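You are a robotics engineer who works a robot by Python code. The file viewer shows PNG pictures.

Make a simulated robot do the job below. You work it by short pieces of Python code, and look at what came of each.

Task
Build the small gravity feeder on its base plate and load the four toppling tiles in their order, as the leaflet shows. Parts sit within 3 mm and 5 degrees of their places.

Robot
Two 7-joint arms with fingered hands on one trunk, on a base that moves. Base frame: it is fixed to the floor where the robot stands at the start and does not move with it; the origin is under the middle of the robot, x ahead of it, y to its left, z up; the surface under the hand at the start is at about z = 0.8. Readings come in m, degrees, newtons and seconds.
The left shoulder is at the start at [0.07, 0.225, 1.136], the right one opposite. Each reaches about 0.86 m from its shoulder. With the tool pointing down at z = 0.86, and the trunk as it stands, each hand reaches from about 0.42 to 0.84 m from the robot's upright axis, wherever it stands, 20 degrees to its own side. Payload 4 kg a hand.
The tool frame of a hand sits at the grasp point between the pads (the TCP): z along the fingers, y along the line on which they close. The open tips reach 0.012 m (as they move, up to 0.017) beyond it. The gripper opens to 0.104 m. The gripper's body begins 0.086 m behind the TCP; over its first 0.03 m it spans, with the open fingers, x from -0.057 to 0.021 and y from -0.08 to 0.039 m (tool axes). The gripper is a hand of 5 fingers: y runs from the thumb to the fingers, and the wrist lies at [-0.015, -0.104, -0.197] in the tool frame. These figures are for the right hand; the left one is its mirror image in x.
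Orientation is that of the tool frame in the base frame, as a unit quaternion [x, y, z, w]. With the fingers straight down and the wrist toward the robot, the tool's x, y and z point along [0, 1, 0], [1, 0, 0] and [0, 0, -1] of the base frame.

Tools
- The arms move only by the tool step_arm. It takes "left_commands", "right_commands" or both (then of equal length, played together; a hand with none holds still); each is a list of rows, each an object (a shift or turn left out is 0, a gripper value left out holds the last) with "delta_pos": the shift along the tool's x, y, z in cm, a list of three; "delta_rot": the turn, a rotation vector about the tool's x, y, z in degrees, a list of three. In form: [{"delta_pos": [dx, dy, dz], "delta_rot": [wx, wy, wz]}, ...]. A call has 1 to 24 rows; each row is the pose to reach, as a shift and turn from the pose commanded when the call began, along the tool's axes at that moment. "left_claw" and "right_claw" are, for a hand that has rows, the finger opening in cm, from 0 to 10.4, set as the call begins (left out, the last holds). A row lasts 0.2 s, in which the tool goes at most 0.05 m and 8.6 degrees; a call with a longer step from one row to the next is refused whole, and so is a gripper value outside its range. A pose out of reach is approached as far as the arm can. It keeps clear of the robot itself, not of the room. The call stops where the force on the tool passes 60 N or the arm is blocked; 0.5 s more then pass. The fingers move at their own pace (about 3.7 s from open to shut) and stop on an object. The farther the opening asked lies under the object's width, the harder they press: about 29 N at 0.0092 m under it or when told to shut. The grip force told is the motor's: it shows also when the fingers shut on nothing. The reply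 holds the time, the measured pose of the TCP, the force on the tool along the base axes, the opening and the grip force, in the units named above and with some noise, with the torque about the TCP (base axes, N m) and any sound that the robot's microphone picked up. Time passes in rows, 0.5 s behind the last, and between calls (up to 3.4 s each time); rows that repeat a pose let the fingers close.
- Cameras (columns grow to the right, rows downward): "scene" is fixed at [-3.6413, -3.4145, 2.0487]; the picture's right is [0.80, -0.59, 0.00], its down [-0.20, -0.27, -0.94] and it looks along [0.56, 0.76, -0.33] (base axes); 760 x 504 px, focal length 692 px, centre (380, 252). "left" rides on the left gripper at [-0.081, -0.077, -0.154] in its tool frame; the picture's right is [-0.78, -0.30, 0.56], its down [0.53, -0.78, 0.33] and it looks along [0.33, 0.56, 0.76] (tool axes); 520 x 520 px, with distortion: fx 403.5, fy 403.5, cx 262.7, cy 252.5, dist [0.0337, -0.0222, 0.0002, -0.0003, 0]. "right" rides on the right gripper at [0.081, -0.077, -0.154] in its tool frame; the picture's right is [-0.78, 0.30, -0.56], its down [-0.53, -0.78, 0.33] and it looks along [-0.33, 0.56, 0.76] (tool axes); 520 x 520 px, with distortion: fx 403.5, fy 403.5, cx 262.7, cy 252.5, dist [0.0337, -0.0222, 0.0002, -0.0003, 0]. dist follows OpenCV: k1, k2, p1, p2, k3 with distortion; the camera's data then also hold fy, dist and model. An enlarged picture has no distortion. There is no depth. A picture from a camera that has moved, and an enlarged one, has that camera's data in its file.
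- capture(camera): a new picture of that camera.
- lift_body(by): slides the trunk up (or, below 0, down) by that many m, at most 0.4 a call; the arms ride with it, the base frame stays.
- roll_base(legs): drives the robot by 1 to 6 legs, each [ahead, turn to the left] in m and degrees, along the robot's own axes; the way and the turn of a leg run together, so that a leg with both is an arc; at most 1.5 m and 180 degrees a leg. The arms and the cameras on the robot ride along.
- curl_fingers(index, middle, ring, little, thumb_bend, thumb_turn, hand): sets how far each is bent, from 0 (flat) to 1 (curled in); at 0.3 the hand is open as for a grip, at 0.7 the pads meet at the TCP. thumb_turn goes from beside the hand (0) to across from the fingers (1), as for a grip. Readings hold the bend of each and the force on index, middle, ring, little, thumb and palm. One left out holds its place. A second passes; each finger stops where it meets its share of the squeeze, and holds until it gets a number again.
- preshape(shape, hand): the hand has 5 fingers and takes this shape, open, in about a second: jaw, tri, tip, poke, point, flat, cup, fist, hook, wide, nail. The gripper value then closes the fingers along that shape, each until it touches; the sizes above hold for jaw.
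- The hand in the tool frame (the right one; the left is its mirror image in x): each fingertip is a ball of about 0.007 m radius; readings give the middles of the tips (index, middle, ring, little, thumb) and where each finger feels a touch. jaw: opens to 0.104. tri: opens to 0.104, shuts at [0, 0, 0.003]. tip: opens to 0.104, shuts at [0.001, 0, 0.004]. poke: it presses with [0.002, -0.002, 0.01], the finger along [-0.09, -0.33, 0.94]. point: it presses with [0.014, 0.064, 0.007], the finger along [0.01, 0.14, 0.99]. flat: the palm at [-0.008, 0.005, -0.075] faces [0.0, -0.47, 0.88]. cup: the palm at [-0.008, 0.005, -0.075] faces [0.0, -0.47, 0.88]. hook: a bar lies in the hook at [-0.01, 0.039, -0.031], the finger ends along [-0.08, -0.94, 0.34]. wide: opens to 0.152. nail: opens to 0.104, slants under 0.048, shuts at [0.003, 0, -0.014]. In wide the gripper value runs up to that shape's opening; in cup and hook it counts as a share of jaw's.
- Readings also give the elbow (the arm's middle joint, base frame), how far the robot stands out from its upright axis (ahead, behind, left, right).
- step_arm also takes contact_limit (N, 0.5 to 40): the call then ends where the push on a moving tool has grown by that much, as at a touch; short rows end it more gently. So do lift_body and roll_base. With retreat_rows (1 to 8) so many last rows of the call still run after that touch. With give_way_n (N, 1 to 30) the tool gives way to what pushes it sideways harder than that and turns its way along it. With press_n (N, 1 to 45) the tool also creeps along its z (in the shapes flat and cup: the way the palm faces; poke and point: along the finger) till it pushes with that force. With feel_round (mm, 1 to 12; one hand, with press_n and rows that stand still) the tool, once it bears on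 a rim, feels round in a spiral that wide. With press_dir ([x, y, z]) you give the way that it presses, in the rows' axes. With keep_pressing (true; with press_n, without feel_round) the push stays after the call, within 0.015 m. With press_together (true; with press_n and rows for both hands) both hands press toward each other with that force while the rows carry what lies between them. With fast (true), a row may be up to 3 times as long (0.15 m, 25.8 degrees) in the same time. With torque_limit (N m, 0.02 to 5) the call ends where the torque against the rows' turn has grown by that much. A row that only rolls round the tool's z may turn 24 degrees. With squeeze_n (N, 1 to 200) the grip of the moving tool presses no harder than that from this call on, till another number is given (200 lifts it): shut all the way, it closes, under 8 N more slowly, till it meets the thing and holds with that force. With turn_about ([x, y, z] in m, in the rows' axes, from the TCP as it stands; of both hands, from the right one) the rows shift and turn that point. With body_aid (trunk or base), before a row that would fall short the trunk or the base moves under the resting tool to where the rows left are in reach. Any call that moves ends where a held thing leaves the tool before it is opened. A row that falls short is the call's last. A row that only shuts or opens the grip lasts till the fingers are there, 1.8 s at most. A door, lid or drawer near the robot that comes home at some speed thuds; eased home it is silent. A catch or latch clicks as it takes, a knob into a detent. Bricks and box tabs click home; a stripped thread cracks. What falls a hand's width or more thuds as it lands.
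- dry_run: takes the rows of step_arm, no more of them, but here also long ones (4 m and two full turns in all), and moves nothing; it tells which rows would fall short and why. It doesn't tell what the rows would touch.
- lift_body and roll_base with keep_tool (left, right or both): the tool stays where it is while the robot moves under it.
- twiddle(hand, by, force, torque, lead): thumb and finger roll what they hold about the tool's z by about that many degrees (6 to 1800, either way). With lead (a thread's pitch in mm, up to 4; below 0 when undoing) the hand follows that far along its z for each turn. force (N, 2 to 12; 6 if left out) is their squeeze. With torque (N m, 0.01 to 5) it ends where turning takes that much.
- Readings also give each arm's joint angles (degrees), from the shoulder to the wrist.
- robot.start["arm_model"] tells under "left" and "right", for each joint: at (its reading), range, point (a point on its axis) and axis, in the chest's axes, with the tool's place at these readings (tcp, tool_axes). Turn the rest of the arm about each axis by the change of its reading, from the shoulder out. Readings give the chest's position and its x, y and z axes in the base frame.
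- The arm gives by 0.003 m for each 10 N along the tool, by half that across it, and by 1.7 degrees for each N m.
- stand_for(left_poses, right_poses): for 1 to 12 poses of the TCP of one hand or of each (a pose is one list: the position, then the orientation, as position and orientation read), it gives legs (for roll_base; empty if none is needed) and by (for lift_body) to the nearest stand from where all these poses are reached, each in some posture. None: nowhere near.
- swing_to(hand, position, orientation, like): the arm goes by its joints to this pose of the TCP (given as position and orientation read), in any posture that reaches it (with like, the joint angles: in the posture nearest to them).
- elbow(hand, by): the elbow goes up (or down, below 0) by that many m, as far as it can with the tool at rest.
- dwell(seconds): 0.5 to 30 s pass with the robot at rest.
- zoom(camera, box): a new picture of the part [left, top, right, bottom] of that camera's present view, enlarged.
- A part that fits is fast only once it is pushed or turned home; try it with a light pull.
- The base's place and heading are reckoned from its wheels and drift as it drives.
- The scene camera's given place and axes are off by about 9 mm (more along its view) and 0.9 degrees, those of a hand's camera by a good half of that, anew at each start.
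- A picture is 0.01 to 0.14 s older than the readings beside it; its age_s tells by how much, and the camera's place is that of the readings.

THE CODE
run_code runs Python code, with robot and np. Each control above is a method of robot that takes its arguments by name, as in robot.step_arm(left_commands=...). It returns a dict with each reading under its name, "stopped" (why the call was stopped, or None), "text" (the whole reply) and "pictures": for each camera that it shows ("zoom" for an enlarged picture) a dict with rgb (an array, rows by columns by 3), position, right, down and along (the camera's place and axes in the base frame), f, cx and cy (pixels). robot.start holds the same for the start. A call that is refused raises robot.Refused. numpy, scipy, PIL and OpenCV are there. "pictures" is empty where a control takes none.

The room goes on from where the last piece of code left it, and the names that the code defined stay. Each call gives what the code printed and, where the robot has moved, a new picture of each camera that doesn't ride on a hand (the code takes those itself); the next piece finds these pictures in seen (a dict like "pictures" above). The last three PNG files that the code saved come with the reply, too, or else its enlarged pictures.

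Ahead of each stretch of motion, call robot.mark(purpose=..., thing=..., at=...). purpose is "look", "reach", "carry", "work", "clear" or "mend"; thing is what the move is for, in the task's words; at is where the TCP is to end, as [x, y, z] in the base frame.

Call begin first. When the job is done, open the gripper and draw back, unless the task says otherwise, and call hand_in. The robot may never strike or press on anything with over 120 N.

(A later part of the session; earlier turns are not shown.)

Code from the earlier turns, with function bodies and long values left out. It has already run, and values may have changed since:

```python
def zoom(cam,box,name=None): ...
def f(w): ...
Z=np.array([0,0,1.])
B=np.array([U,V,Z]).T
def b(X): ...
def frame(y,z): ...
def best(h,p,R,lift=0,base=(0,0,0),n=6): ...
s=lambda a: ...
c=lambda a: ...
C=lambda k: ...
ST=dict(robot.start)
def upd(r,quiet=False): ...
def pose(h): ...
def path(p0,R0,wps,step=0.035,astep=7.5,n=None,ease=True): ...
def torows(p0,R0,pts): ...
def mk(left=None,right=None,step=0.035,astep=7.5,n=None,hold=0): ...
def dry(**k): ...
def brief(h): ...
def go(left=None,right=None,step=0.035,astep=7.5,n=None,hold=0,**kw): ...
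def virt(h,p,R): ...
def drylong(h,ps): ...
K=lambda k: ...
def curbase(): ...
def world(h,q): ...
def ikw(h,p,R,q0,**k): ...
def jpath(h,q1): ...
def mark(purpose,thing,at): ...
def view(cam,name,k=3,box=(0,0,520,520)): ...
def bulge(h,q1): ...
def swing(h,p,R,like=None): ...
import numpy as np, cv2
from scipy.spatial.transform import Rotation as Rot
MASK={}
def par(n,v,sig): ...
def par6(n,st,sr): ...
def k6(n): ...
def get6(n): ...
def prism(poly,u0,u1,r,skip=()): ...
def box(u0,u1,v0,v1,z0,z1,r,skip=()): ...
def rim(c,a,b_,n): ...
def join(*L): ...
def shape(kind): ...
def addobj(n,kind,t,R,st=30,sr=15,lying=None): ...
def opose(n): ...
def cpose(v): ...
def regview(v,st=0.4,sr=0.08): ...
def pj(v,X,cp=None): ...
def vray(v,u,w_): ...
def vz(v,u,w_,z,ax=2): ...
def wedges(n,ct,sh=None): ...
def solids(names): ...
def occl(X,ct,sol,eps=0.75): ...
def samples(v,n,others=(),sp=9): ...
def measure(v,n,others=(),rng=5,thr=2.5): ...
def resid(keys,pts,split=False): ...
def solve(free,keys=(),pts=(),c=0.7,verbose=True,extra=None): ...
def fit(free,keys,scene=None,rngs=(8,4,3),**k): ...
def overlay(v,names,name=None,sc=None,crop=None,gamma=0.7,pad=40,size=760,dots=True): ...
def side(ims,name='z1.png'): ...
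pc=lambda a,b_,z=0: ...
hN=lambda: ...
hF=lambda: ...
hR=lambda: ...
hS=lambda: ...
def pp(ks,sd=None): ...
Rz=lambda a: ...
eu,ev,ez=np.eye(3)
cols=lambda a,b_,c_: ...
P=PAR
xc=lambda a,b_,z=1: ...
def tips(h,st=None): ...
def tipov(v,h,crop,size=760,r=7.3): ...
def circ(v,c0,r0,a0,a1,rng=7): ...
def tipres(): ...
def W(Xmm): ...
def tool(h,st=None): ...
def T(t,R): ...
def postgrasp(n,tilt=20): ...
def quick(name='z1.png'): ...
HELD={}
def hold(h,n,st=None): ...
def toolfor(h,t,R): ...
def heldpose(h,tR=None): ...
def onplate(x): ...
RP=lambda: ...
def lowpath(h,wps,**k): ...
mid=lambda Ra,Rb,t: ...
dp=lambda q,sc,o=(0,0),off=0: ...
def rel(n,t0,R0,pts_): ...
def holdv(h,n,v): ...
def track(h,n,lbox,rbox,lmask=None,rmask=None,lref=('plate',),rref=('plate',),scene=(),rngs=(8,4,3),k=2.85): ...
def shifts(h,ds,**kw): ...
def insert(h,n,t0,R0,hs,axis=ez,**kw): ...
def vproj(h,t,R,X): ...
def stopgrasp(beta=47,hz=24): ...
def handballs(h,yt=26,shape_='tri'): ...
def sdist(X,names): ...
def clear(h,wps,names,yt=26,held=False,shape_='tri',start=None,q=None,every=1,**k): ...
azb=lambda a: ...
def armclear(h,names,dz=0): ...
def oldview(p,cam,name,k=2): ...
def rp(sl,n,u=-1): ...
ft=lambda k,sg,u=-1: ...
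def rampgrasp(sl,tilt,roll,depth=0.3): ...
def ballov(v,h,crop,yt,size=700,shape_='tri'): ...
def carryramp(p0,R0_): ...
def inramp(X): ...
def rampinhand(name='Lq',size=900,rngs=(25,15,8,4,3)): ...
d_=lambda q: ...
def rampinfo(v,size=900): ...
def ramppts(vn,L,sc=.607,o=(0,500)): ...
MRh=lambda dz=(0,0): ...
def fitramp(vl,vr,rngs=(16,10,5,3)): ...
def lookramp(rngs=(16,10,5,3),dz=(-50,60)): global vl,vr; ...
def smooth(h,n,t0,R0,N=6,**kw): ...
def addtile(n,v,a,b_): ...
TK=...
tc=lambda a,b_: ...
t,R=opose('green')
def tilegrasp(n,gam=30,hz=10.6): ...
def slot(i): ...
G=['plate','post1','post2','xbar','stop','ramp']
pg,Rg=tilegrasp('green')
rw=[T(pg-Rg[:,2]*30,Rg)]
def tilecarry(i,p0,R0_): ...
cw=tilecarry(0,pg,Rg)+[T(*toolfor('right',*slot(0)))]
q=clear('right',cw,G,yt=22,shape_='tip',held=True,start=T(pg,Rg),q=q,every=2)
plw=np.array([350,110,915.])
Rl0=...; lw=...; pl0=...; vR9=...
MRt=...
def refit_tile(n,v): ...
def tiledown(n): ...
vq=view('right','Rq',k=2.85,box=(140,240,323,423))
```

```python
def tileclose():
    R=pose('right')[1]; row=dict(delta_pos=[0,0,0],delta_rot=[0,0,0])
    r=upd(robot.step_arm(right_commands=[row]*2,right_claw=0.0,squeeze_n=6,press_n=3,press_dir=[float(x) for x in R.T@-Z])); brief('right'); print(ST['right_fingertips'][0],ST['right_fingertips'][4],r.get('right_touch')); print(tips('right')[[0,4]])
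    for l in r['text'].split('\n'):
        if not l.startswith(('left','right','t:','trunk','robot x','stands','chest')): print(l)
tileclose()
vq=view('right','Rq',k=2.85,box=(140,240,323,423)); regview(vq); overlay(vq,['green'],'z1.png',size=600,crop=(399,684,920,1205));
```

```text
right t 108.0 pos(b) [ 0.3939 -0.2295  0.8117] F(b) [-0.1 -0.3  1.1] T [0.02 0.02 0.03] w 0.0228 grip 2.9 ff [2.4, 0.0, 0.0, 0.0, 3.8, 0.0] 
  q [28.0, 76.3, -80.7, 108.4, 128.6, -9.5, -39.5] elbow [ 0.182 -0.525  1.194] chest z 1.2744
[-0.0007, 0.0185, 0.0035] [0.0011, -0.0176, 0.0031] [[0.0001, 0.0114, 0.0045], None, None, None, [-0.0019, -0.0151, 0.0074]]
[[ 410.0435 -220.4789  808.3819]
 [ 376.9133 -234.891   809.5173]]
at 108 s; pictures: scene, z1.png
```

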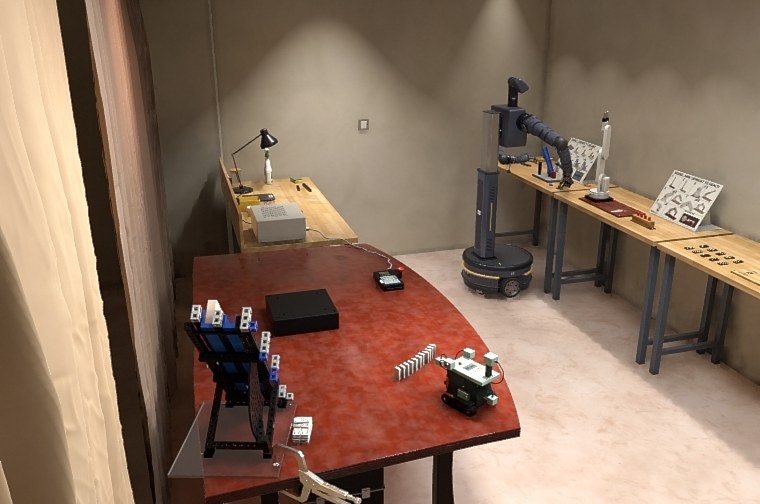

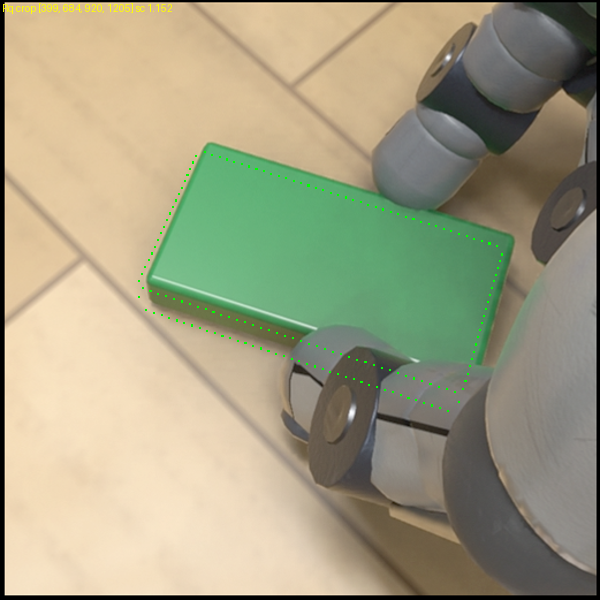

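```python
MRt2=[dp([(600,235),(510,310),(482,368),(420,362),(395,338),(350,320),(305,330),(277,380),(280,430),(310,490),(450,545),(600,600)],1.152,(399,684))]
MASK['Rq']=MRt2; addobj('green','tile',*opose('green'),st=3,sr=3,lying=lambda:P['tt']/2); fit(k6('green'),[('Rq','green')],rngs=(14,8,4,3))
hold('right','green'); H0=HELD['right']
mark('carry','green tile',W(toolfor('right',*slot(0))[0]))
r=shifts('right',[(0,0,z) for z in (0,2,6,13,20)]); print(ST['right_fingertips'][0],ST['right_fingertips'][4],r.get('right_touch'))
def tileinhand(n):
    H0=HELD['right']; v=view('right','Rq',k=2.85,box=(140,240,323,423)); regview(v); MASK['Rq']=MRt2
    addobj(n,'tile',*heldpose('right'),st=3,sr=10); a=overlay(v,[n],size=500,crop=(399,684,920,1205))
    fit(k6(n),[('Rq',n)],rngs=(14,8,4,3)); hold('right',n); print('in-hand change',HELD['right'][1]-H0[1],np.degrees(Rot.from_matrix(HELD['right'][2]@H0[2].T).as_rotvec()))
    t,R=opose(n); print('tips in tile',((tips('right')[[0,4]]-t)@R).round(1).tolist())
    side([a,overlay(v,[n],size=500,crop=(399,684,920,1205))])
tileinhand('green')
```

```text
Rq/green n70 0.12 
right t 109.4 pos(b) [ 0.3936 -0.2305  0.8313] F(b) [-0.4  0.1  0.3] T [-0.03 -0.01  0.02] w 0.0228 grip 3.1 ff [2.4, 0.0, 0.0, 0.1, 2.2, 0.0] 
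  q [32.7, 78.8, -84.3, 111.6, 123.8, -9.3, -33.1] elbow [ 0.18  -0.534  1.205] chest z 1.2743
  moved [-0.3 -1.  19.6] meanF None
[-0.0007, 0.0185, 0.0035] [-0.0003, -0.0179, 0.0031] [[-0.0001, 0.0114, 0.0049], None, None, None, [-0.0015, -0.0121, 0.0048]]
Rq/green n83 0.24 
in-hand change [ 0.3395 -1.6056 -0.633 ] [ 1.1072 -1.0214 -0.1295]
tips in tile [[18.6, -9.0, 3.8], [-17.8, -8.0, 3.6]]
at 109 s; pictures: scene, z1.png
```

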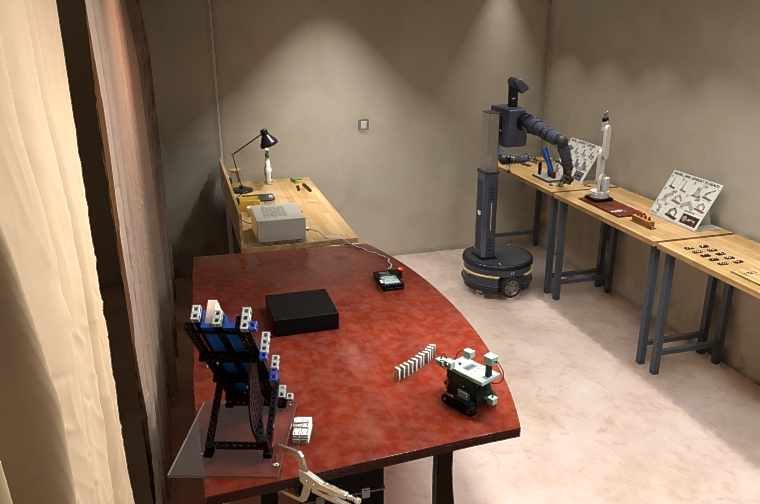

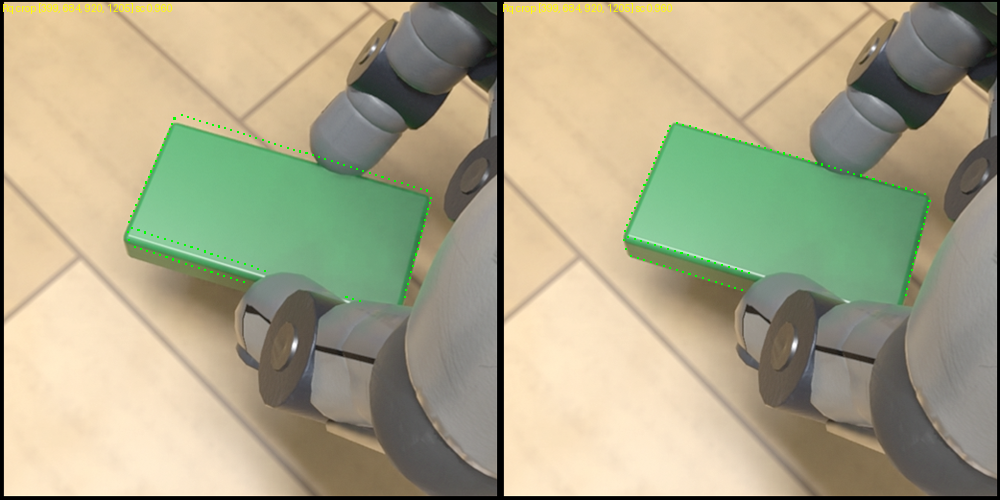

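```python
def tilecarry(i,p0,R0_):
    t,R=slot(i); ph,Rh=toolfor('right',t-R[:,1]*23+R[:,2]*5,R)
    m=(p0+ph)/2; m[0]=max(m[0],450); m[2]=882+6*i
    return [T(m,mid(R0_,Rh,.6)),T(ph+[0,-22,8],Rh),T(ph,Rh)]
cw=tilecarry(0,*tool('right'))
q=clear('right',cw,G,yt=20,shape_='tip',held=True,step=.03,every=2); r=dry(right=cw,step=.03)
MLw=[dp([(0,345),(125,370),(170,420),(202,490),(185,515),(140,545),(100,520),(0,440)],.626,(460,0)),dp([(0,500),(30,520),(75,580),(130,678),(190,680),(215,668),(252,700),(250,740),(215,770),(140,780),(90,802),(0,760)],.626,(460,0))]
if r['text'].startswith('every'):
    go(right=cw,step=.03)
    addobj('green','tile',*heldpose('right'),st=4,sr=8)
    vl=view('left','La1',k=2.85,box=(163,100,520,457)); regview(vl,st=.8,sr=.2); MASK['La1']=MLw
    vr=view('right','Ra1',k=2.85,box=(0,100,357,457)); regview(vr,st=.8,sr=.2); MASK['Ra1']=MRt2
    side([overlay(vl,G+['green'],crop=(460,285,1482,1307)),overlay(vr,G+['green'],crop=(0,285,1022,1307))])
```

```text
[ 401. -219.  838.] mg 29   | hand: bench 26, plate 153 | arm: white arm 137 | part: bench 24
[ 427. -172.  860.] mg 19   | hand: bench 50, plate 112 | arm: white arm 152 | part: bench 41
[ 448. -121.  880.] mg 14   | hand: bench 69, plate 79 | arm: white arm 138 | part: bench 56
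[463. -67. 898.] mg 17   | hand: stop 36, plate 68 | arm: white arm 158 | part: stop 30
[470. -12. 904.] mg 8   | hand: stop 20, ramp 38 | arm: stop 133 | part: stop 2
[470.   2. 898.] mg 8   | hand: stop 14, ramp 24 | arm: stop 127 | part: stop 5
[10] every row is in reach
right fingertips at the last pose, as now bent (base frame): [[0.459, -0.165, 0.895], [0.436, -0.157, 0.952], [0.428, -0.169, 0.962], [0.424, -0.178, 0.969], [0.425, -0.152, 0.895]]
STOPPED: stopped in row 6 (right hand): the held thing left the tool; the commanded pose is now the measured one
right t 111.9 pos(b) [ 0.4489 -0.1176  0.8817] F(b) [ 0.3 -0.3  0.2] T [-0.01  0.01 -0.02] w 0.0121 grip 0.0 ff [0.0, 0.1, 0.0, 0.0, 0.1, 0.0] 
  q [11.8, 46.2, -46.1, 130.2, 16.2, -71.0, 55.0] elbow [ 0.192 -0.442  1.042] chest z 1.2742
  err mm [ -20.7 -119.4  -16.3] deg [16.03  4.19 11.46]
right joints allow a turn about the tool's z of: [70.0, -240.0]
stopped in row 6 (right hand): the held thing left the tool; the commanded pose is now the measured one
at 112 s; pictures: scene, z1.png
```

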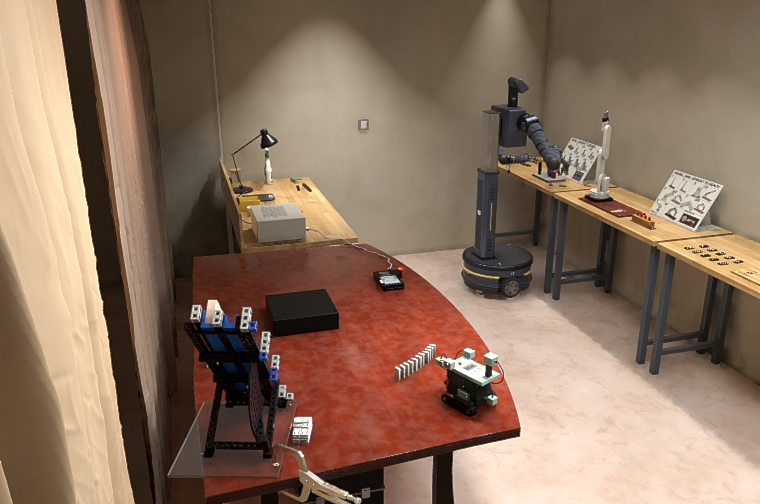

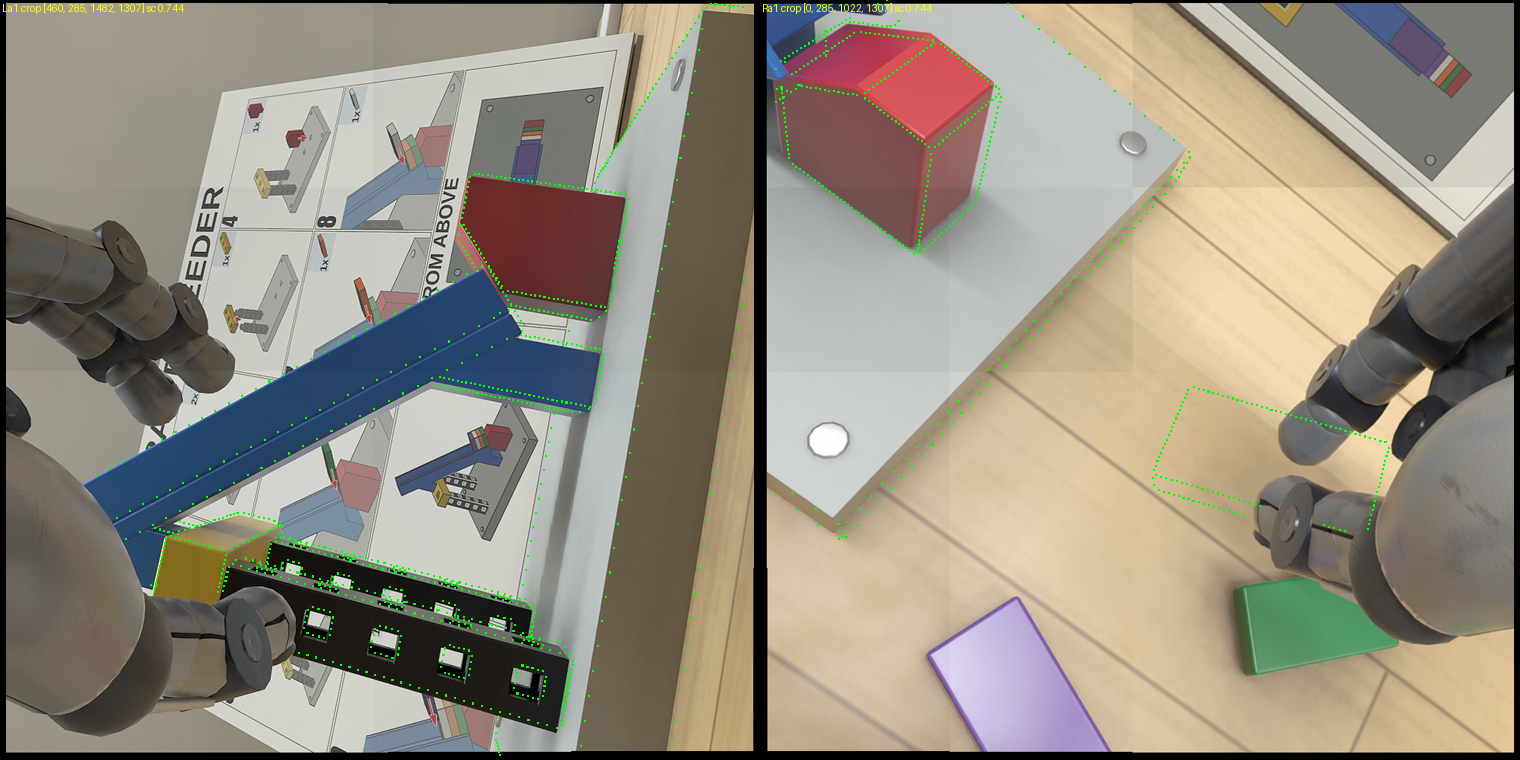

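```python
vr=view('right','Ra2',k=2.85,box=(0,100,357,520)); regview(vr,st=1,sr=.3); MASK['Ra2']=MRt2
side([overlay(vr,G+['purple'],crop=(0,285,1022,1482),size=760),zoom('scene',[545,168,581,192])['rgb']])
```

```text
at 112 s; pictures: z1.png
```

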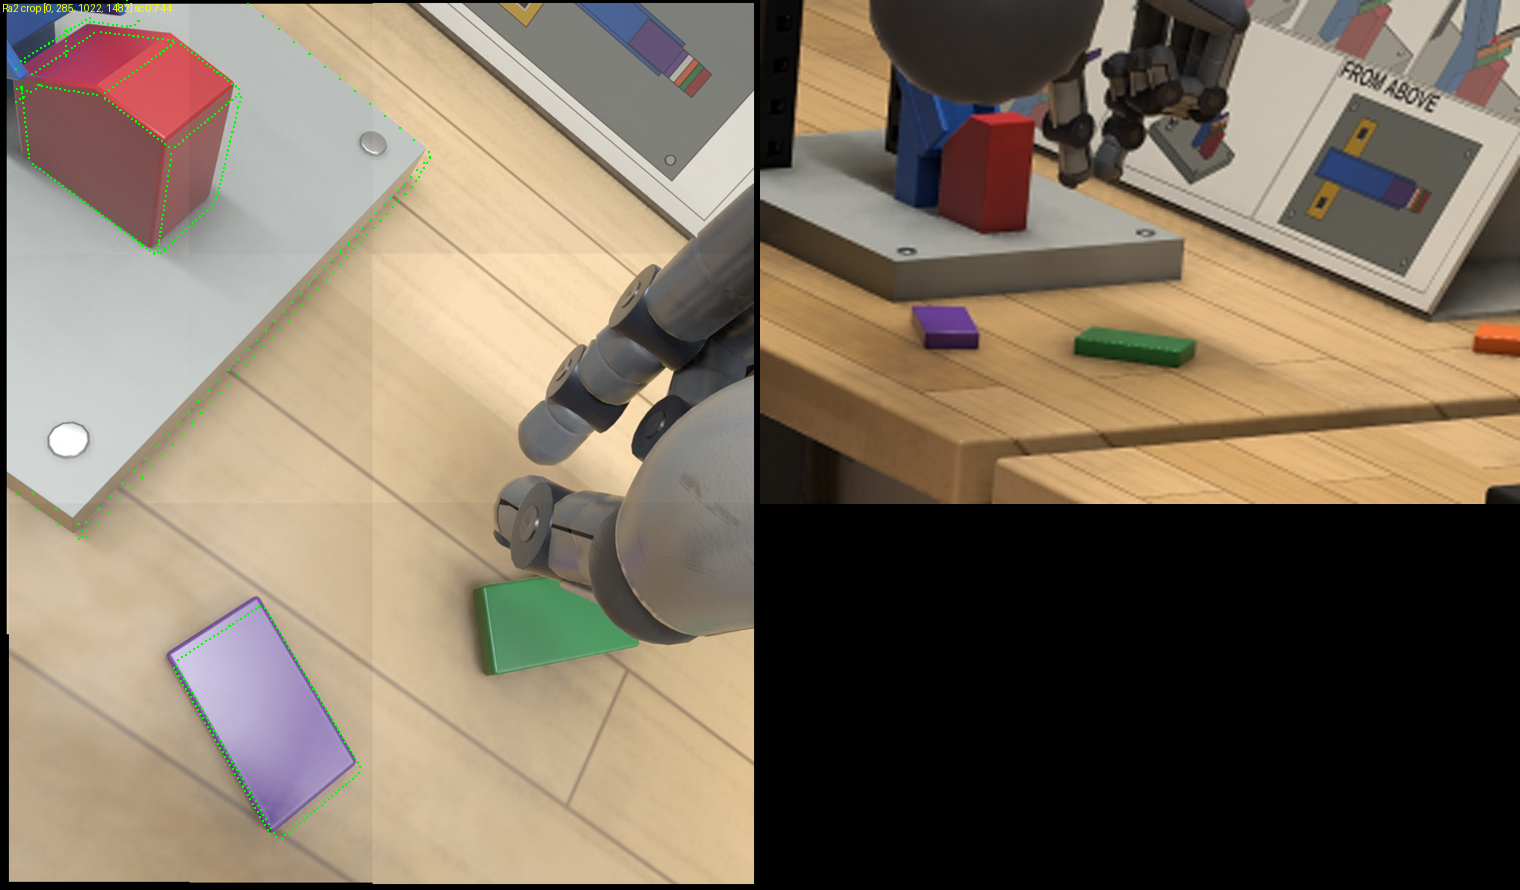

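```python
fit(k6('Ra2'),[('Ra2','plate'),('Ra2','stop'),('Ra2','purple')],scene=G,rngs=(18,12,6,3))
addtile('green',vr,dp((491,630),.744,(0,285)),dp((627,606),.744,(0,285)))
MASK['Ra2']=[dp([(490,480),(760,370),(760,640),(665,650),(630,636),(598,606),(555,584),(510,565)],.744,(0,285))]
fit(k6('green'),[('Ra2','green')],rngs=(8,4,3)); t,R=opose('green'); print(t,np.degrees(np.arctan2(R[1,1],R[0,1])))
mark('mend','green tile',W(t))
upd(robot.preshape(shape='nail',hand='right')); print(ST['right_fingertips'],ST['right_width'])
Rg=frame(R[:,0],R[:,1]*s(15)-ez*c(15)); pg=t-R[:,1]*9; 
rw=[T(pg-Rg[:,2]*40,Rg)]; r=dry(right=rw)
if r['text'].startswith('every'):
    go(right=rw,right_claw=3.4,n=11); print(ST['right_fingertips'],ST['right_bend'])
    a=zoom('left',[330,0,417,87]); b2=zoom('right',[200,220,373,393]); c2=zoom('scene',[556,172,580,188])
    side([np.rot90(a['rgb'],-1),b2['rgb'],c2['rgb']])
```

```text
Ra2/plate n87 0.57 Ra2/stop n150 0.58 Ra2/purple n115 0.67 
green [ 447.3818 -164.2755  807.9035] 45.86485894909062
Ra2/green n55 0.33 
[ 447.4122 -164.884   804.0386] 130.88523240484545
[[-0.0006, 0.0519, 0.0039], [-0.0101, -0.0042, -0.0473], [-0.0254, -0.0076, -0.055], [-0.0367, -0.0084, -0.0611], [-0.0001, -0.056, 0.0014]] 0.094
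[6] every row is in reach
right fingertips at the last pose, as now bent (base frame): [[0.423, -0.306, 0.839], [0.374, -0.347, 0.885], [0.377, -0.365, 0.889], [0.381, -0.377, 0.892], [0.315, -0.347, 0.841]]
right t 116.3 pos(b) [ 0.4599 -0.1789  0.842 ] F(b) [ 0.4 -0.5  0. ] T [0.   0.02 0.  ] w 0.0331 grip 0.1 ff [0.1, 0.1, 0.0, 0.0, 0.0, 0.1] 
  q [21.3, 62.6, -53.9, 111.1, 69.2, -36.6, 0.7] elbow [ 0.207 -0.498  1.122] chest z 1.2742
  err mm [-0.2  0.6 -0.7] deg [ 0.05 -0.16 -0.27]
right joints allow a turn about the tool's z of: [150.0, -180.0]
[[0.0015, 0.0241, -0.0137], [-0.0101, -0.0042, -0.0473], [-0.0254, -0.0076, -0.055], [-0.0371, -0.008, -0.0624], [0.0025, -0.025, -0.015]] [0.69, 0.93, 0.95, 0.96, 0.5, 1.0]
at 116 s; pictures: scene, z1.png
```

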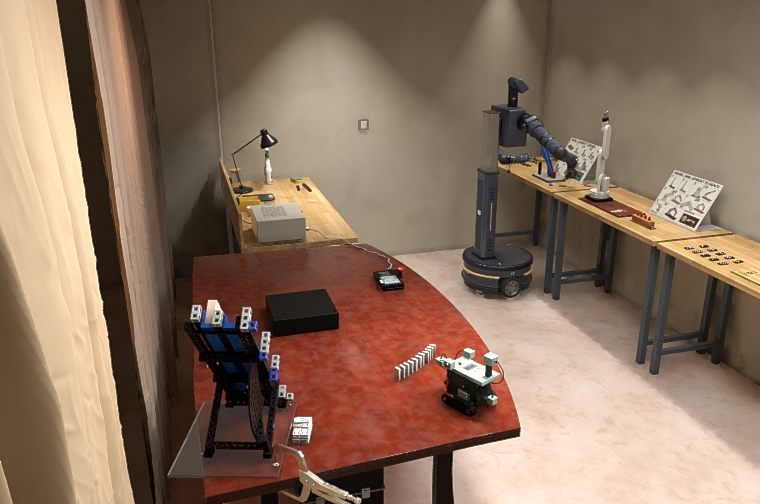

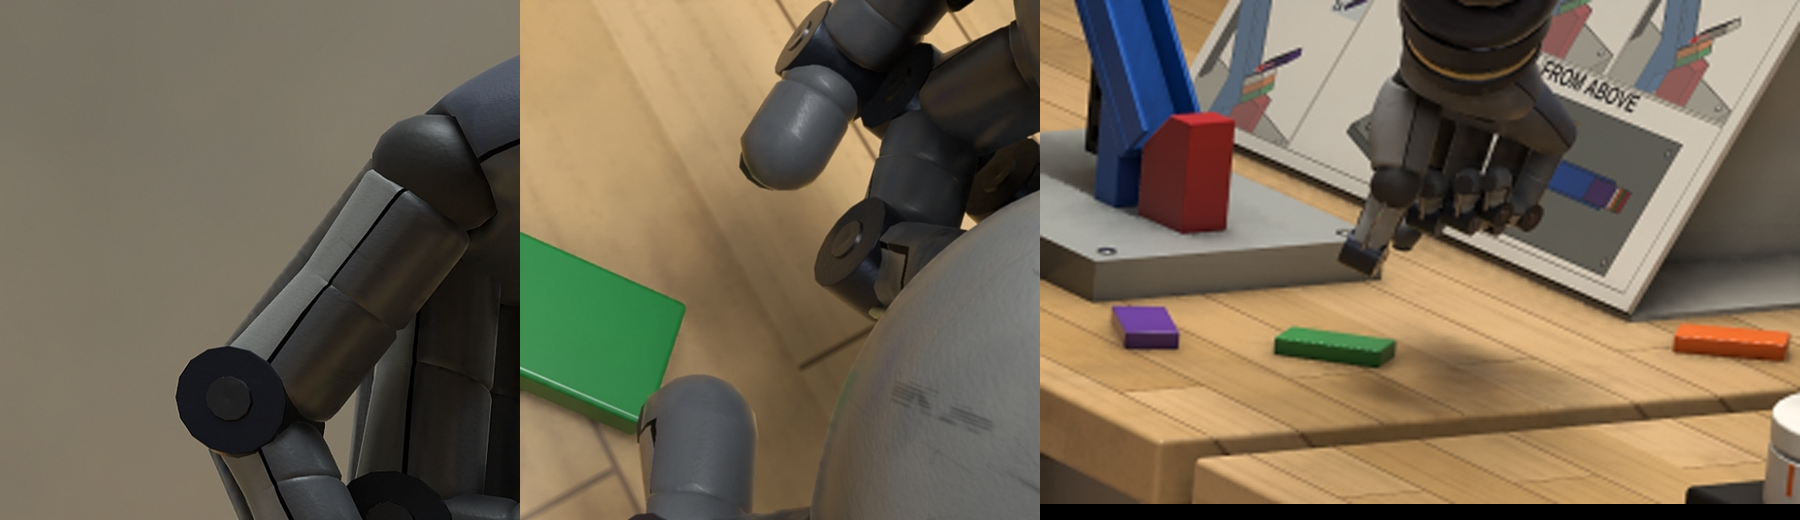

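```python
a=zoom('left',[372,0,459,87]); b2=zoom('left',[330,0,503,173])
side([cv2.resize(np.rot90(a['rgb'],-1),None,fx=1.5,fy=1.5,interpolation=cv2.INTER_CUBIC),cv2.resize(np.rot90(b2['rgb'],-1),None,fx=1.5,fy=1.5,interpolation=cv2.INTER_CUBIC)])
vR10=view('right','R10',k=2.85,box=(100,163,457,520)); regview(vR10,st=.6,sr=.15); overlay(vR10,['green'],'z2.png',crop=(380,460,1300,1380),size=800);
```

```text
at 116 s; pictures: z1.png, z2.png
```

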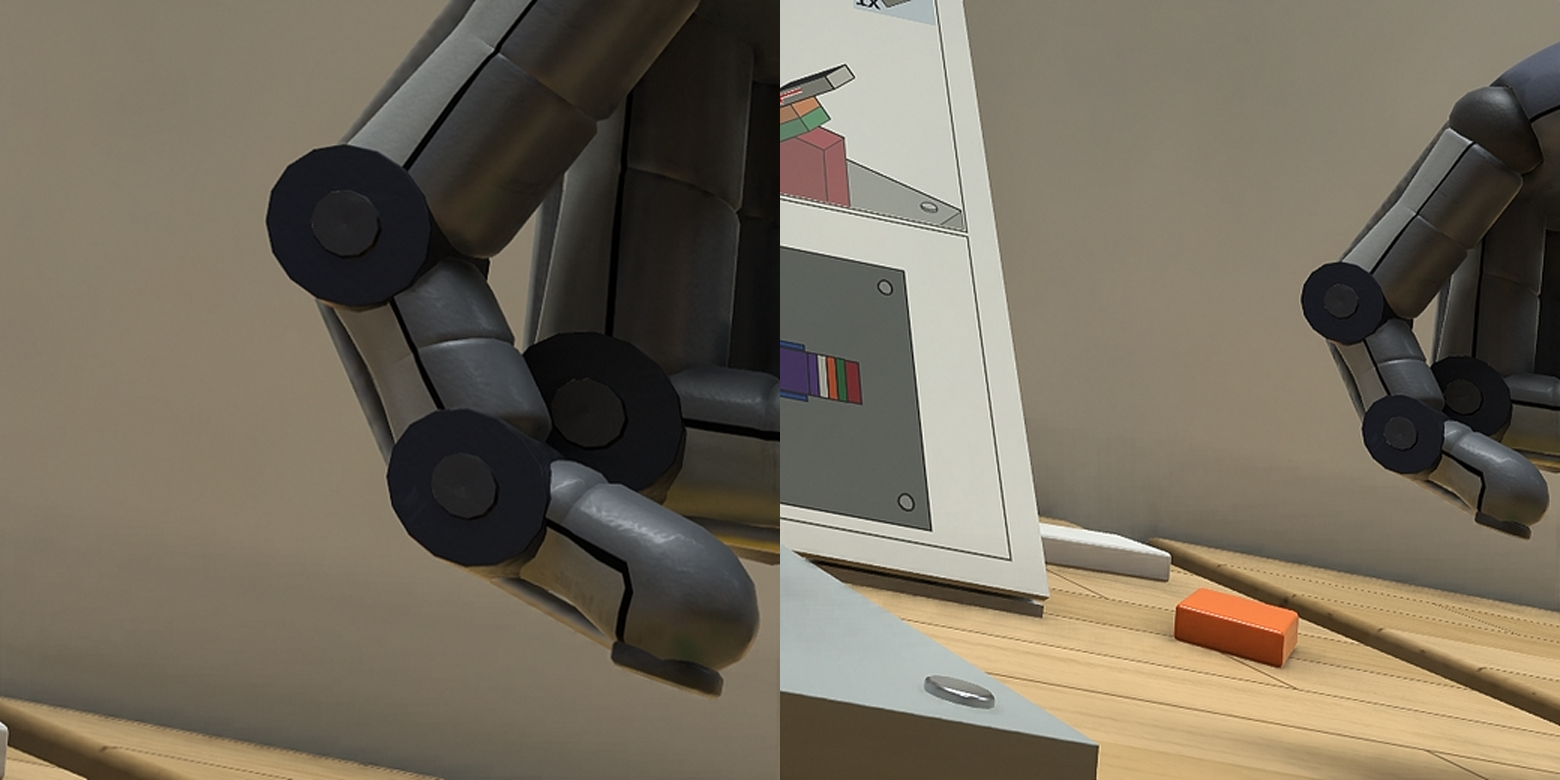

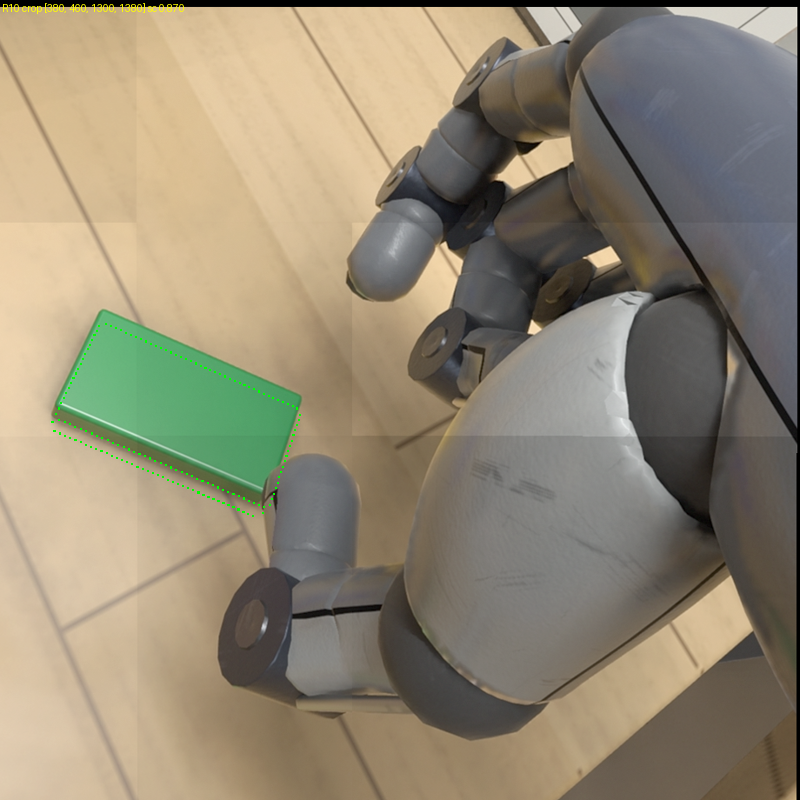

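```python
_hb=handballs if '_hb' not in globals() else _hb
def handballs(h,yt=26,shape_='tri'):
    if shape_!='nail': return _hb(h,yt,shape_)
    X=_hb(h,yt,'tip'); ch=lambda c_:np.concatenate([np.linspace(a,b_,6) for a,b_ in zip(c_,c_[1:])])
    X[:18]=ch([(1.5,yt,-14,7.2),(3,yt+19,-21,8),(6,yt+30,-41,9),(12,28,-75,11)])
    X[48:66]=ch([(2.5,-yt,-15,8.3),(3,-yt-25,-23,10),(4,-45,-56,12),(5,-38,-90,19)]); return X
MASK['R10']=[dp([(262,485),(300,450),(360,460),(360,600),(262,600)],.870,(380,460))]
addobj('green','tile',*opose('green'),st=3,sr=3,lying=lambda:P['tt']/2); fit(k6('green'),[('R10','green')],rngs=(18,12,8,4,3)); pp(k6('green'))
def tilegrasp(n,gam=3,off=11):
    t,R=opose(n); Rg=frame(R[:,0],R[:,1]*s(gam)-ez*c(gam)); cpt=t-R[:,1]*off; cpt[2]=P['tz']+7.8; return cpt-Rg@[2,0,-14.3],Rg
pg,Rg=tilegrasp('green')
hold('right','green',dict(right_position=W(pg),right_orientation=Rot.from_matrix(B@Rg).as_quat()))
def slotd(i,dl):
    t,R=slot(i); piv=t+R@[0,-24 if i else -11,-4]; Q=Rot.from_rotvec(R[:,0]*np.radians(dl)).as_matrix(); return piv+Q@(t-piv),Q@R
base,lift=curbase()
for dl in (0,10,20):
    pt,Rt=toolfor('right',*slotd(0,dl))
    for lf,hd in ((lift,base[2]),(0.26,base[2]),(lift,0),(0.26,0)):
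        o=best('right',*T(pt,Rt),lf,(base[0],base[1],hd),n=14); print(dl,round(lf,2),round(hd),[(round(x[0]),x[1].round().astype(int).tolist(),x[2].round(2).tolist()) for x in o[:1]+o[-1:]])
    Hb=handballs('right',22,'nail'); print({n:round((d-Hb[:,3]).min()) for n,d in sdist(Hb[:,:3]@Rt.T+pt,G).items()})
overlay(vR10,['green'],'z1.png',size=300);
```

```text
R10/green n102 0.23 
green.0 1.49, green.1 3.09, green.2 0.00, green.3 -0.00, green.4 -0.00, green.5 0.35
0 0.14 -18 [(10, [7, -13, -49, 93, 125, 101, -155], [0.18, -0.12, 0.96]), (7, [74, -5, -120, 93, 45, -108, 98], [0.43, -0.16, 1.18])]
0 0.26 -18 [(16, [14, -7, -59, 71, -42, -93, 49], [0.21, -0.15, 1.08]), (10, [6, -13, -47, 71, -54, -86, 42], [0.17, -0.13, 1.08])]
0 0.14 0 [(14, [86, 5, -133, 107, -118, 100, -59], [0.5, -0.08, 1.24]), (8, [80, 10, -127, 107, 56, -107, 117], [0.51, -0.11, 1.21])]
0 0.26 0 [(20, [-1, -3, -35, 86, -53, -92, 44], [0.19, -0.14, 1.07]), (4, [31, 16, -84, 86, -3, -111, 79], [0.38, -0.19, 1.12])]
{'plate': 50, 'post1': 21, 'post2': 63, 'xbar': 7, 'stop': 2, 'ramp': -1, 'bench': 70, 'leaflet': 114, 'white arm': 542}
10 0.14 -18 [(14, [7, -9, -48, 100, -46, -99, 29], [0.17, -0.14, 0.95]), (6, [66, 4, -108, 100, 31, -109, 95], [0.42, -0.21, 1.13])]
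10 0.26 -18 [(22, [14, -1, -61, 80, -32, -91, 54], [0.21, -0.19, 1.08]), (13, [3, -10, -44, 80, -49, -81, 42], [0.15, -0.14, 1.07])]
10 0.14 0 [(15, [-3, -5, -32, 113, 129, 100, -153], [0.18, -0.14, 0.95]), (13, [-6, -10, -28, 113, -55, -95, 24], [0.15, -0.12, 0.95])]
10 0.26 0 [(24, [-1, 4, -39, 94, -42, -91, 50], [0.21, -0.18, 1.07]), (10, [-10, -13, -20, 94, 121, 75, -143], [0.13, -0.12, 1.08])]
{'plate': 51, 'post1': 32, 'post2': 75, 'xbar': 21, 'stop': 2, 'ramp': 11, 'bench': 71, 'leaflet': 116, 'white arm': 533}
20 0.14 -18 [(21, [84, 1, -126, 106, -135, 89, -64], [0.45, -0.2, 1.23]), (14, [67, 10, -108, 106, 29, -101, 100], [0.42, -0.24, 1.14])]
20 0.26 -18 [(27, [18, 7, -66, 87, -21, -88, 63], [0.23, -0.23, 1.09]), (15, [66, 0, -129, 87, -149, 83, -66], [0.42, -0.19, 1.25])]
20 0.14 0 [(19, [-6, -4, -28, 119, -43, -95, 30], [0.16, -0.16, 0.95]), (6, [61, 30, -103, 119, 26, -109, 108], [0.48, -0.23, 1.13])]
20 0.26 0 [(28, [-6, 5, -34, 100, -38, -83, 51], [0.18, -0.2, 1.07]), (15, [66, 17, -130, 100, -149, 88, -53], [0.49, -0.16, 1.26])]
{'plate': 52, 'post1': 51, 'post2': 87, 'xbar': 42, 'stop': 2, 'ramp': 13, 'bench': 71, 'leaflet': 117, 'white arm': 525}
at 116 s; pictures: z1.png
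```

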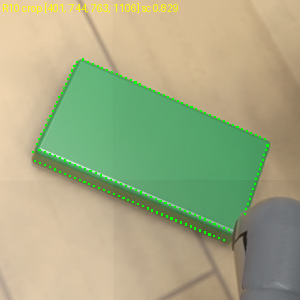

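```python
def tiledown(n):
    pg,Rg=tilegrasp(n); p0,R0_=tool('right'); a=pg+ez*5
    pts_=[T(p0+(a-p0)*[min(1,t*1.35),min(1,t*1.35),t],mid(R0_,Rg,min(1,t*1.35))) for t in (.2,.4,.6,.8,1)]+[T(pg+ez*d,Rg) for d in (3,1.7,.7,-.2,-1,-1.8)]
    r=upd(robot.step_arm(right_commands=torows(*pose('right'),pts_),contact_limit=2.5)); brief('right'); print(tool('right')[0]-pg, ST['right_fingertips'][0],ST['right_fingertips'][4],r.get('right_touch')); t,R=opose(n); print('tips in tile',((tips('right')[[0,4]]-t)@R).round(1).tolist())
    return tool('right')[0][2]-pg[2]
def tileclose(sq):
    R=pose('right')[1]; row=dict(delta_pos=[0,0,0],delta_rot=[0,0,0])
    r=upd(robot.step_arm(right_commands=[row]*2,right_claw=0.0,squeeze_n=sq,press_n=3,press_dir=[float(x) for x in R.T@-Z])); brief('right'); print(ST['right_fingertips'][0],ST['right_fingertips'][4],r.get('right_touch')); print(tips('right')[[0,4]])
    for l in r['text'].split('\n'):
        if not l.startswith(('left','right','t:','trunk','robot x','stands','chest')): print(l)
mark('mend','green tile',W(pg))
dz=tiledown('green')
if dz<3: tileclose(14)
vq=view('right','Rq',k=2.85,box=(150,240,333,423)); regview(vq)
side([overlay(vq,['green'],size=600,crop=(427,684,948,1205)),np.rot90(zoom('left',[405,0,492,87])['rgb'],-1)])
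```

```text
STOPPED: stopped in row 11 (right hand): the force on the tool changed by as much as was asked; the commanded pose now lies on the row's line, as far along as the tool got
right t 120.1 pos(b) [ 0.4575 -0.1725  0.7928] F(b) [0.6 0.6 1.6] T [ 0.02 -0.    0.01] w 0.0336 grip 0.1 ff [0.8, 0.0, 0.0, 0.0, 0.0, 0.0] 
  q [15.2, 56.0, -54.0, 110.9, 41.0, -37.4, 12.2] elbow [ 0.194 -0.477  1.084] chest z 1.2742
[ 0.5201 -1.5242 -0.5185] [0.0018, 0.0238, -0.0134] [0.0025, -0.025, -0.015] [[0.0064, 0.0206, -0.0079], None, None, None, None]
tips in tile [[23.2, -12.8, 2.2], [-25.6, -12.0, 3.9]]
right t 121.9 pos(b) [ 0.4574 -0.1725  0.7925] F(b) [-0.2 -0.4  2.9] T [ 0.01 -0.03 -0.01] w 0.0199 grip 14.4 ff [13.3, 0.0, 0.0, 0.1, 12.9, 0.0] 
  q [15.1, 56.1, -54.0, 110.8, 41.0, -37.3, 12.2] elbow [ 0.194 -0.477  1.084] chest z 1.2742
[0.0032, 0.0179, -0.0136] [0.0031, -0.0183, -0.015] [[-0.0004, 0.0115, -0.01], None, None, None, [0.001, -0.0129, -0.0108]]
[[ 469.2939 -158.9217  806.2798]
 [ 442.104  -182.8229  807.6408]]
at 122 s; pictures: scene, z1.png
```

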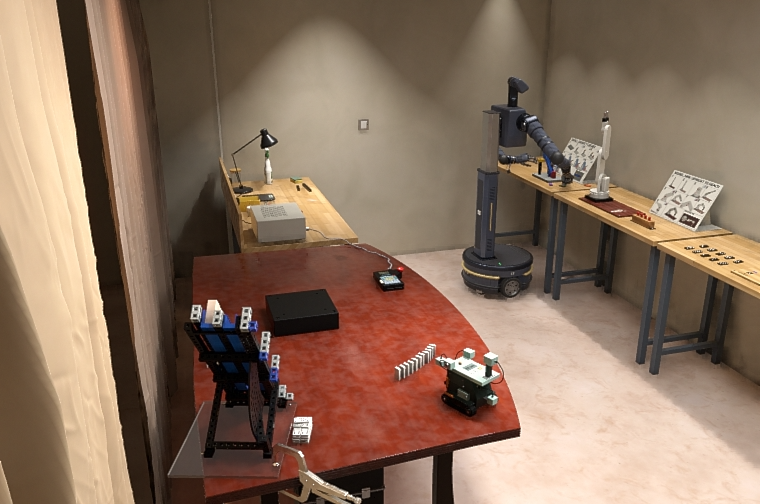

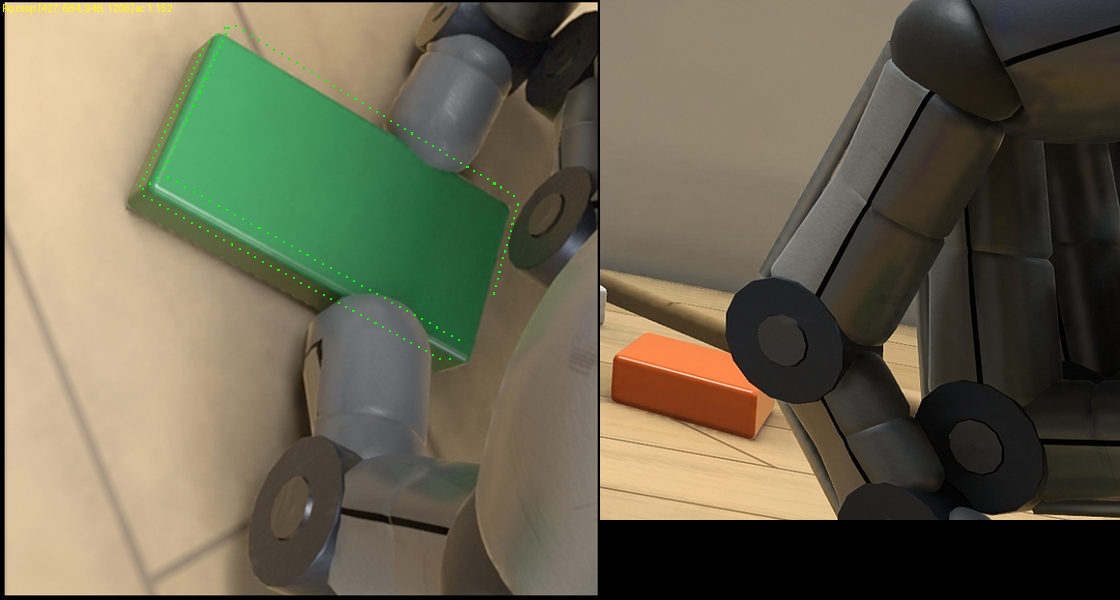

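```python
MRn=[dp([(300,345),(320,305),(365,288),(410,300),(437,340),(437,450),(475,450),(500,350),(545,280),(600,230),(600,600),(240,600),(250,470),(300,430)],1.152,(427,684)),dp([(385,125),(405,50),(430,0),(600,0),(600,240),(540,282),(505,250),(525,185),(500,130),(470,172),(435,176)],1.152,(427,684))]
MASK['Rq']=MRn; addobj('green','tile',*opose('green'),st=3,sr=3,lying=lambda:P['tt']/2); fit(k6('green'),[('Rq','green')],rngs=(18,12,8,4,3))
hold('right','green')
pl0,Rl0=tool('left'); Rl1=Rz(-17)@Rl0; pl1=np.array([305,225,915.])
print(1000*b(virt('left',*T(pl1,Rl1))['position']),vproj('left',pl1,Rl1,[(470,36,850),(470,0,880),(470,20,905),(470,57,875),(470,-10,820)]))
p0,R0_=tool('right'); lw=[T(pl1,Rl1)]; rw=[T(p0+ez*35,R0_)]
clear('left',lw,G,yt=32,every=2); r=dry(left=lw,right=rw,n=6)
def tileinhand(n):
    H0=HELD['right']; v=view('right','Rq',k=2.85,box=(150,240,333,423)); regview(v); MASK['Rq']=MRn
    addobj(n,'tile',*heldpose('right'),st=3,sr=10)
    fit(k6(n),[('Rq',n)],rngs=(14,8,4,3)); hold('right',n); print('in-hand change',HELD['right'][1]-H0[1],np.degrees(Rot.from_matrix(HELD['right'][2]@H0[2].T).as_rotvec()))
    t,R=opose(n); print('tips in tile',((tips('right')[[0,4]]-t)@R).round(1).tolist())
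    overlay(v,[n],'z1.png',size=500,crop=(427,684,948,1205))
if r['text'].startswith('every'):
    mark('carry','green tile',W(toolfor('right',*slot(0))[0]))
    r=go(left=lw,right=rw,n=6); print(r.get('right_touch')); tileinhand('green')
```

```text
Rq/green n114 0.37 
[123.8698 266.3657 873.9302] [[407, 202], [381, 168], [352, 181], [376, 216], [444, 168]]
[343. 125. 915.] mg 19   | hand: xbar 54, post1 63 | arm: bench 173
[321. 182. 915.] mg 19   | hand: xbar 73, post1 81 | arm: bench 180
[305. 225. 915.] mg 22   | hand: bench 87, xbar 100 | arm: bench 183
[6, 6] every row is in reach
left fingertips at the last pose, as now bent (base frame): [[0.357, 0.076, 0.925], [0.367, 0.082, 0.939], [0.336, 0.147, 0.952], [0.338, 0.155, 0.963], [0.372, 0.131, 0.896]]
right fingertips at the last pose, as now bent (base frame): [[0.385, -0.31, 0.841], [0.372, -0.33, 0.882], [0.374, -0.347, 0.888], [0.377, -0.358, 0.893], [0.353, -0.322, 0.842]]
left t 123.6 pos(b) [0.3059 0.2249 0.9164] F(b) [0.7 0.4 0.1] T [0. 0. 0.] w 0.0465 grip 0.1 ff [0.0, 0.1, 0.0, 0.1, 0.0, 0.0] 
  q [18.1, 76.3, -107.8, 121.9, 63.2, 66.2, -84.8] elbow [0.132 0.553 1.179] chest z 1.2742
  err mm [ 0.9 -0.1  1.4] deg [0.08 0.36 0.06]
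right t 123.6 pos(b) [ 0.458  -0.1713  0.8261] F(b) [-0.7  0.1 -0.9] T [ 0.03  0.01 -0.01] w 0.0195 grip 14.0 ff [12.0, 0.0, 0.1, 0.1, 12.0, 0.0] 
  q [16.2, 58.7, -52.3, 116.3, 41.8, -41.1, 14.4] elbow [ 0.193 -0.484  1.102] chest z 1.2742
  err mm [ 0.6  1.2 -1.4] deg [-0.31 -0.28 -0.  ]
left joints allow a turn about the tool's z of: [50.0, -180.0]
right joints allow a turn about the tool's z of: [130.0, -200.0]
[[-0.0003, 0.0133, -0.0101], None, None, None, [0.0013, -0.0131, -0.0114]]
Rq/green n119 0.41 
in-hand change [-0.27   -0.0628 -2.2554] [-0.0333 -0.7219 -0.3037]
tips in tile [[19.2, -12.0, -0.2], [-17.0, -11.9, 1.2]]
at 124 s; pictures: scene, z1.png
```

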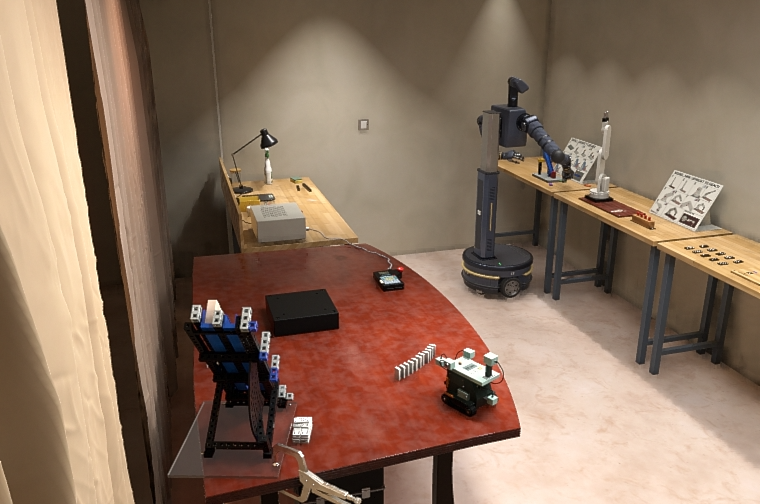

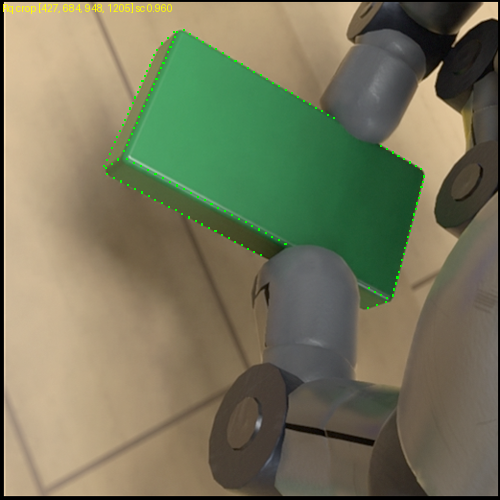

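```python
_shape=shape if '_shape' not in globals() else _shape
def shape(kind):
    if kind=='tile': return join(box(-P['tw']/2,P['tw']/2,-P['tl']/2,P['tl']/2,-P['tt']/2,P['tt']/2,P['bevt']))
    return _shape(kind)
par('bevt',0.9,.5); par('tw',24,.3);par('tl',48,.3);par('tt',8,.1)
sd=fit(k6('purple')+k6('orange')+['tw','tl','tt','bevt'],[k for k in TK if k[1] in('purple','orange')],rngs=(3,3)); pp(['tw','tl','tt','bevt'],sd)
par('tw',24,.3);par('tl',48,.3);par('tt',8,.1)
sd=fit(k6('green')+['bevt'],[('Rq','green')],rngs=(4,3)); pp(['bevt'],sd); hold('right','green'); t,R=opose('green'); print('tips in tile',((tips('right')[[0,4]]-t)@R).round(1).tolist())
def tilecarry(i,p0,R0_,dl=10):
    t,R=slotd(i,dl); R0s=slot(i)[1]; ph,Rh=toolfor('right',t-R0s[:,1]*22+R0s[:,2]*7,R)
    m=(p0+ph)/2; m[0]=max(m[0],465); m[2]=875+6*i
    return [T(m,mid(R0_,Rh,.6)),T(ph+[0,-22,10],Rh),T(ph,Rh)]
cw=tilecarry(0,*tool('right'))
q=clear('right',cw,G,yt=18,shape_='nail',held=True,step=.03); print(q)
r=dry(right=cw,step=.03)
for dl in (10,6,3): drylong('right',path(*pose('right'),cw,step=.03)+[T(*toolfor('right',*slotd(0,dl)))])
```

```text
R7/purple n58 0.24 L13/purple n56 0.53 L5/purple n42 0.61 R5/purple n81 0.04 Rc/orange n33 0.29 L13/orange n26 0.19 L5/orange n21 0.18 L3/orange n33 0.21 
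tw 23.61(0.13), tl 48.33(0.16), tt 8.14(0.07), bevt 0.45(0.19)
Rq/green n120 0.27 
bevt 0.73(0.23)
tips in tile [[19.7, -12.2, -0.7], [-16.5, -12.3, -0.0]]
[ 459. -162.  833.] mg 25   | hand: bench 40, plate 91 | arm: white arm 172 | part: bench 41
[ 460. -144.  846.] mg 21   | hand: bench 52, plate 82 | arm: stop 149 | part: bench 51
[ 462. -126.  858.] mg 19   | hand: bench 64, stop 73 | arm: stop 140 | part: plate 58
[ 464. -107.  868.] mg 19   | hand: stop 51, plate 72 | arm: stop 138 | part: plate 53
[465. -87. 877.] mg 20   | hand: stop 39, plate 70 | arm: stop 129 | part: stop 34
[468. -68. 886.] mg 12   | hand: stop 31, plate 73 | arm: stop 116 | part: stop 15
[470. -48. 892.] mg 5   | hand: stop 25, ramp 53 | arm: stop 102 | part: stop 12
[472. -25. 891.] mg 3   | hand: stop 23, ramp 45 | arm: stop 101 | part: stop 10
[472. -12. 884.] mg 4   | hand: stop 15, ramp 34 | arm: ramp 89 | part: ramp 5
[  20.6292    3.7748  -60.7799  106.1415  -26.5253 -110.5587   42.4234]
[9] every row is in reach
right fingertips at the last pose, as now bent (base frame): [[0.456, -0.17, 0.896], [0.44, -0.156, 0.941], [0.433, -0.166, 0.953], [0.429, -0.174, 0.964], [0.423, -0.158, 0.896]]
every row is in reach
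right 
every row is in reach
right 
every row is in reach
right
at 124 s; pictures: scene
```

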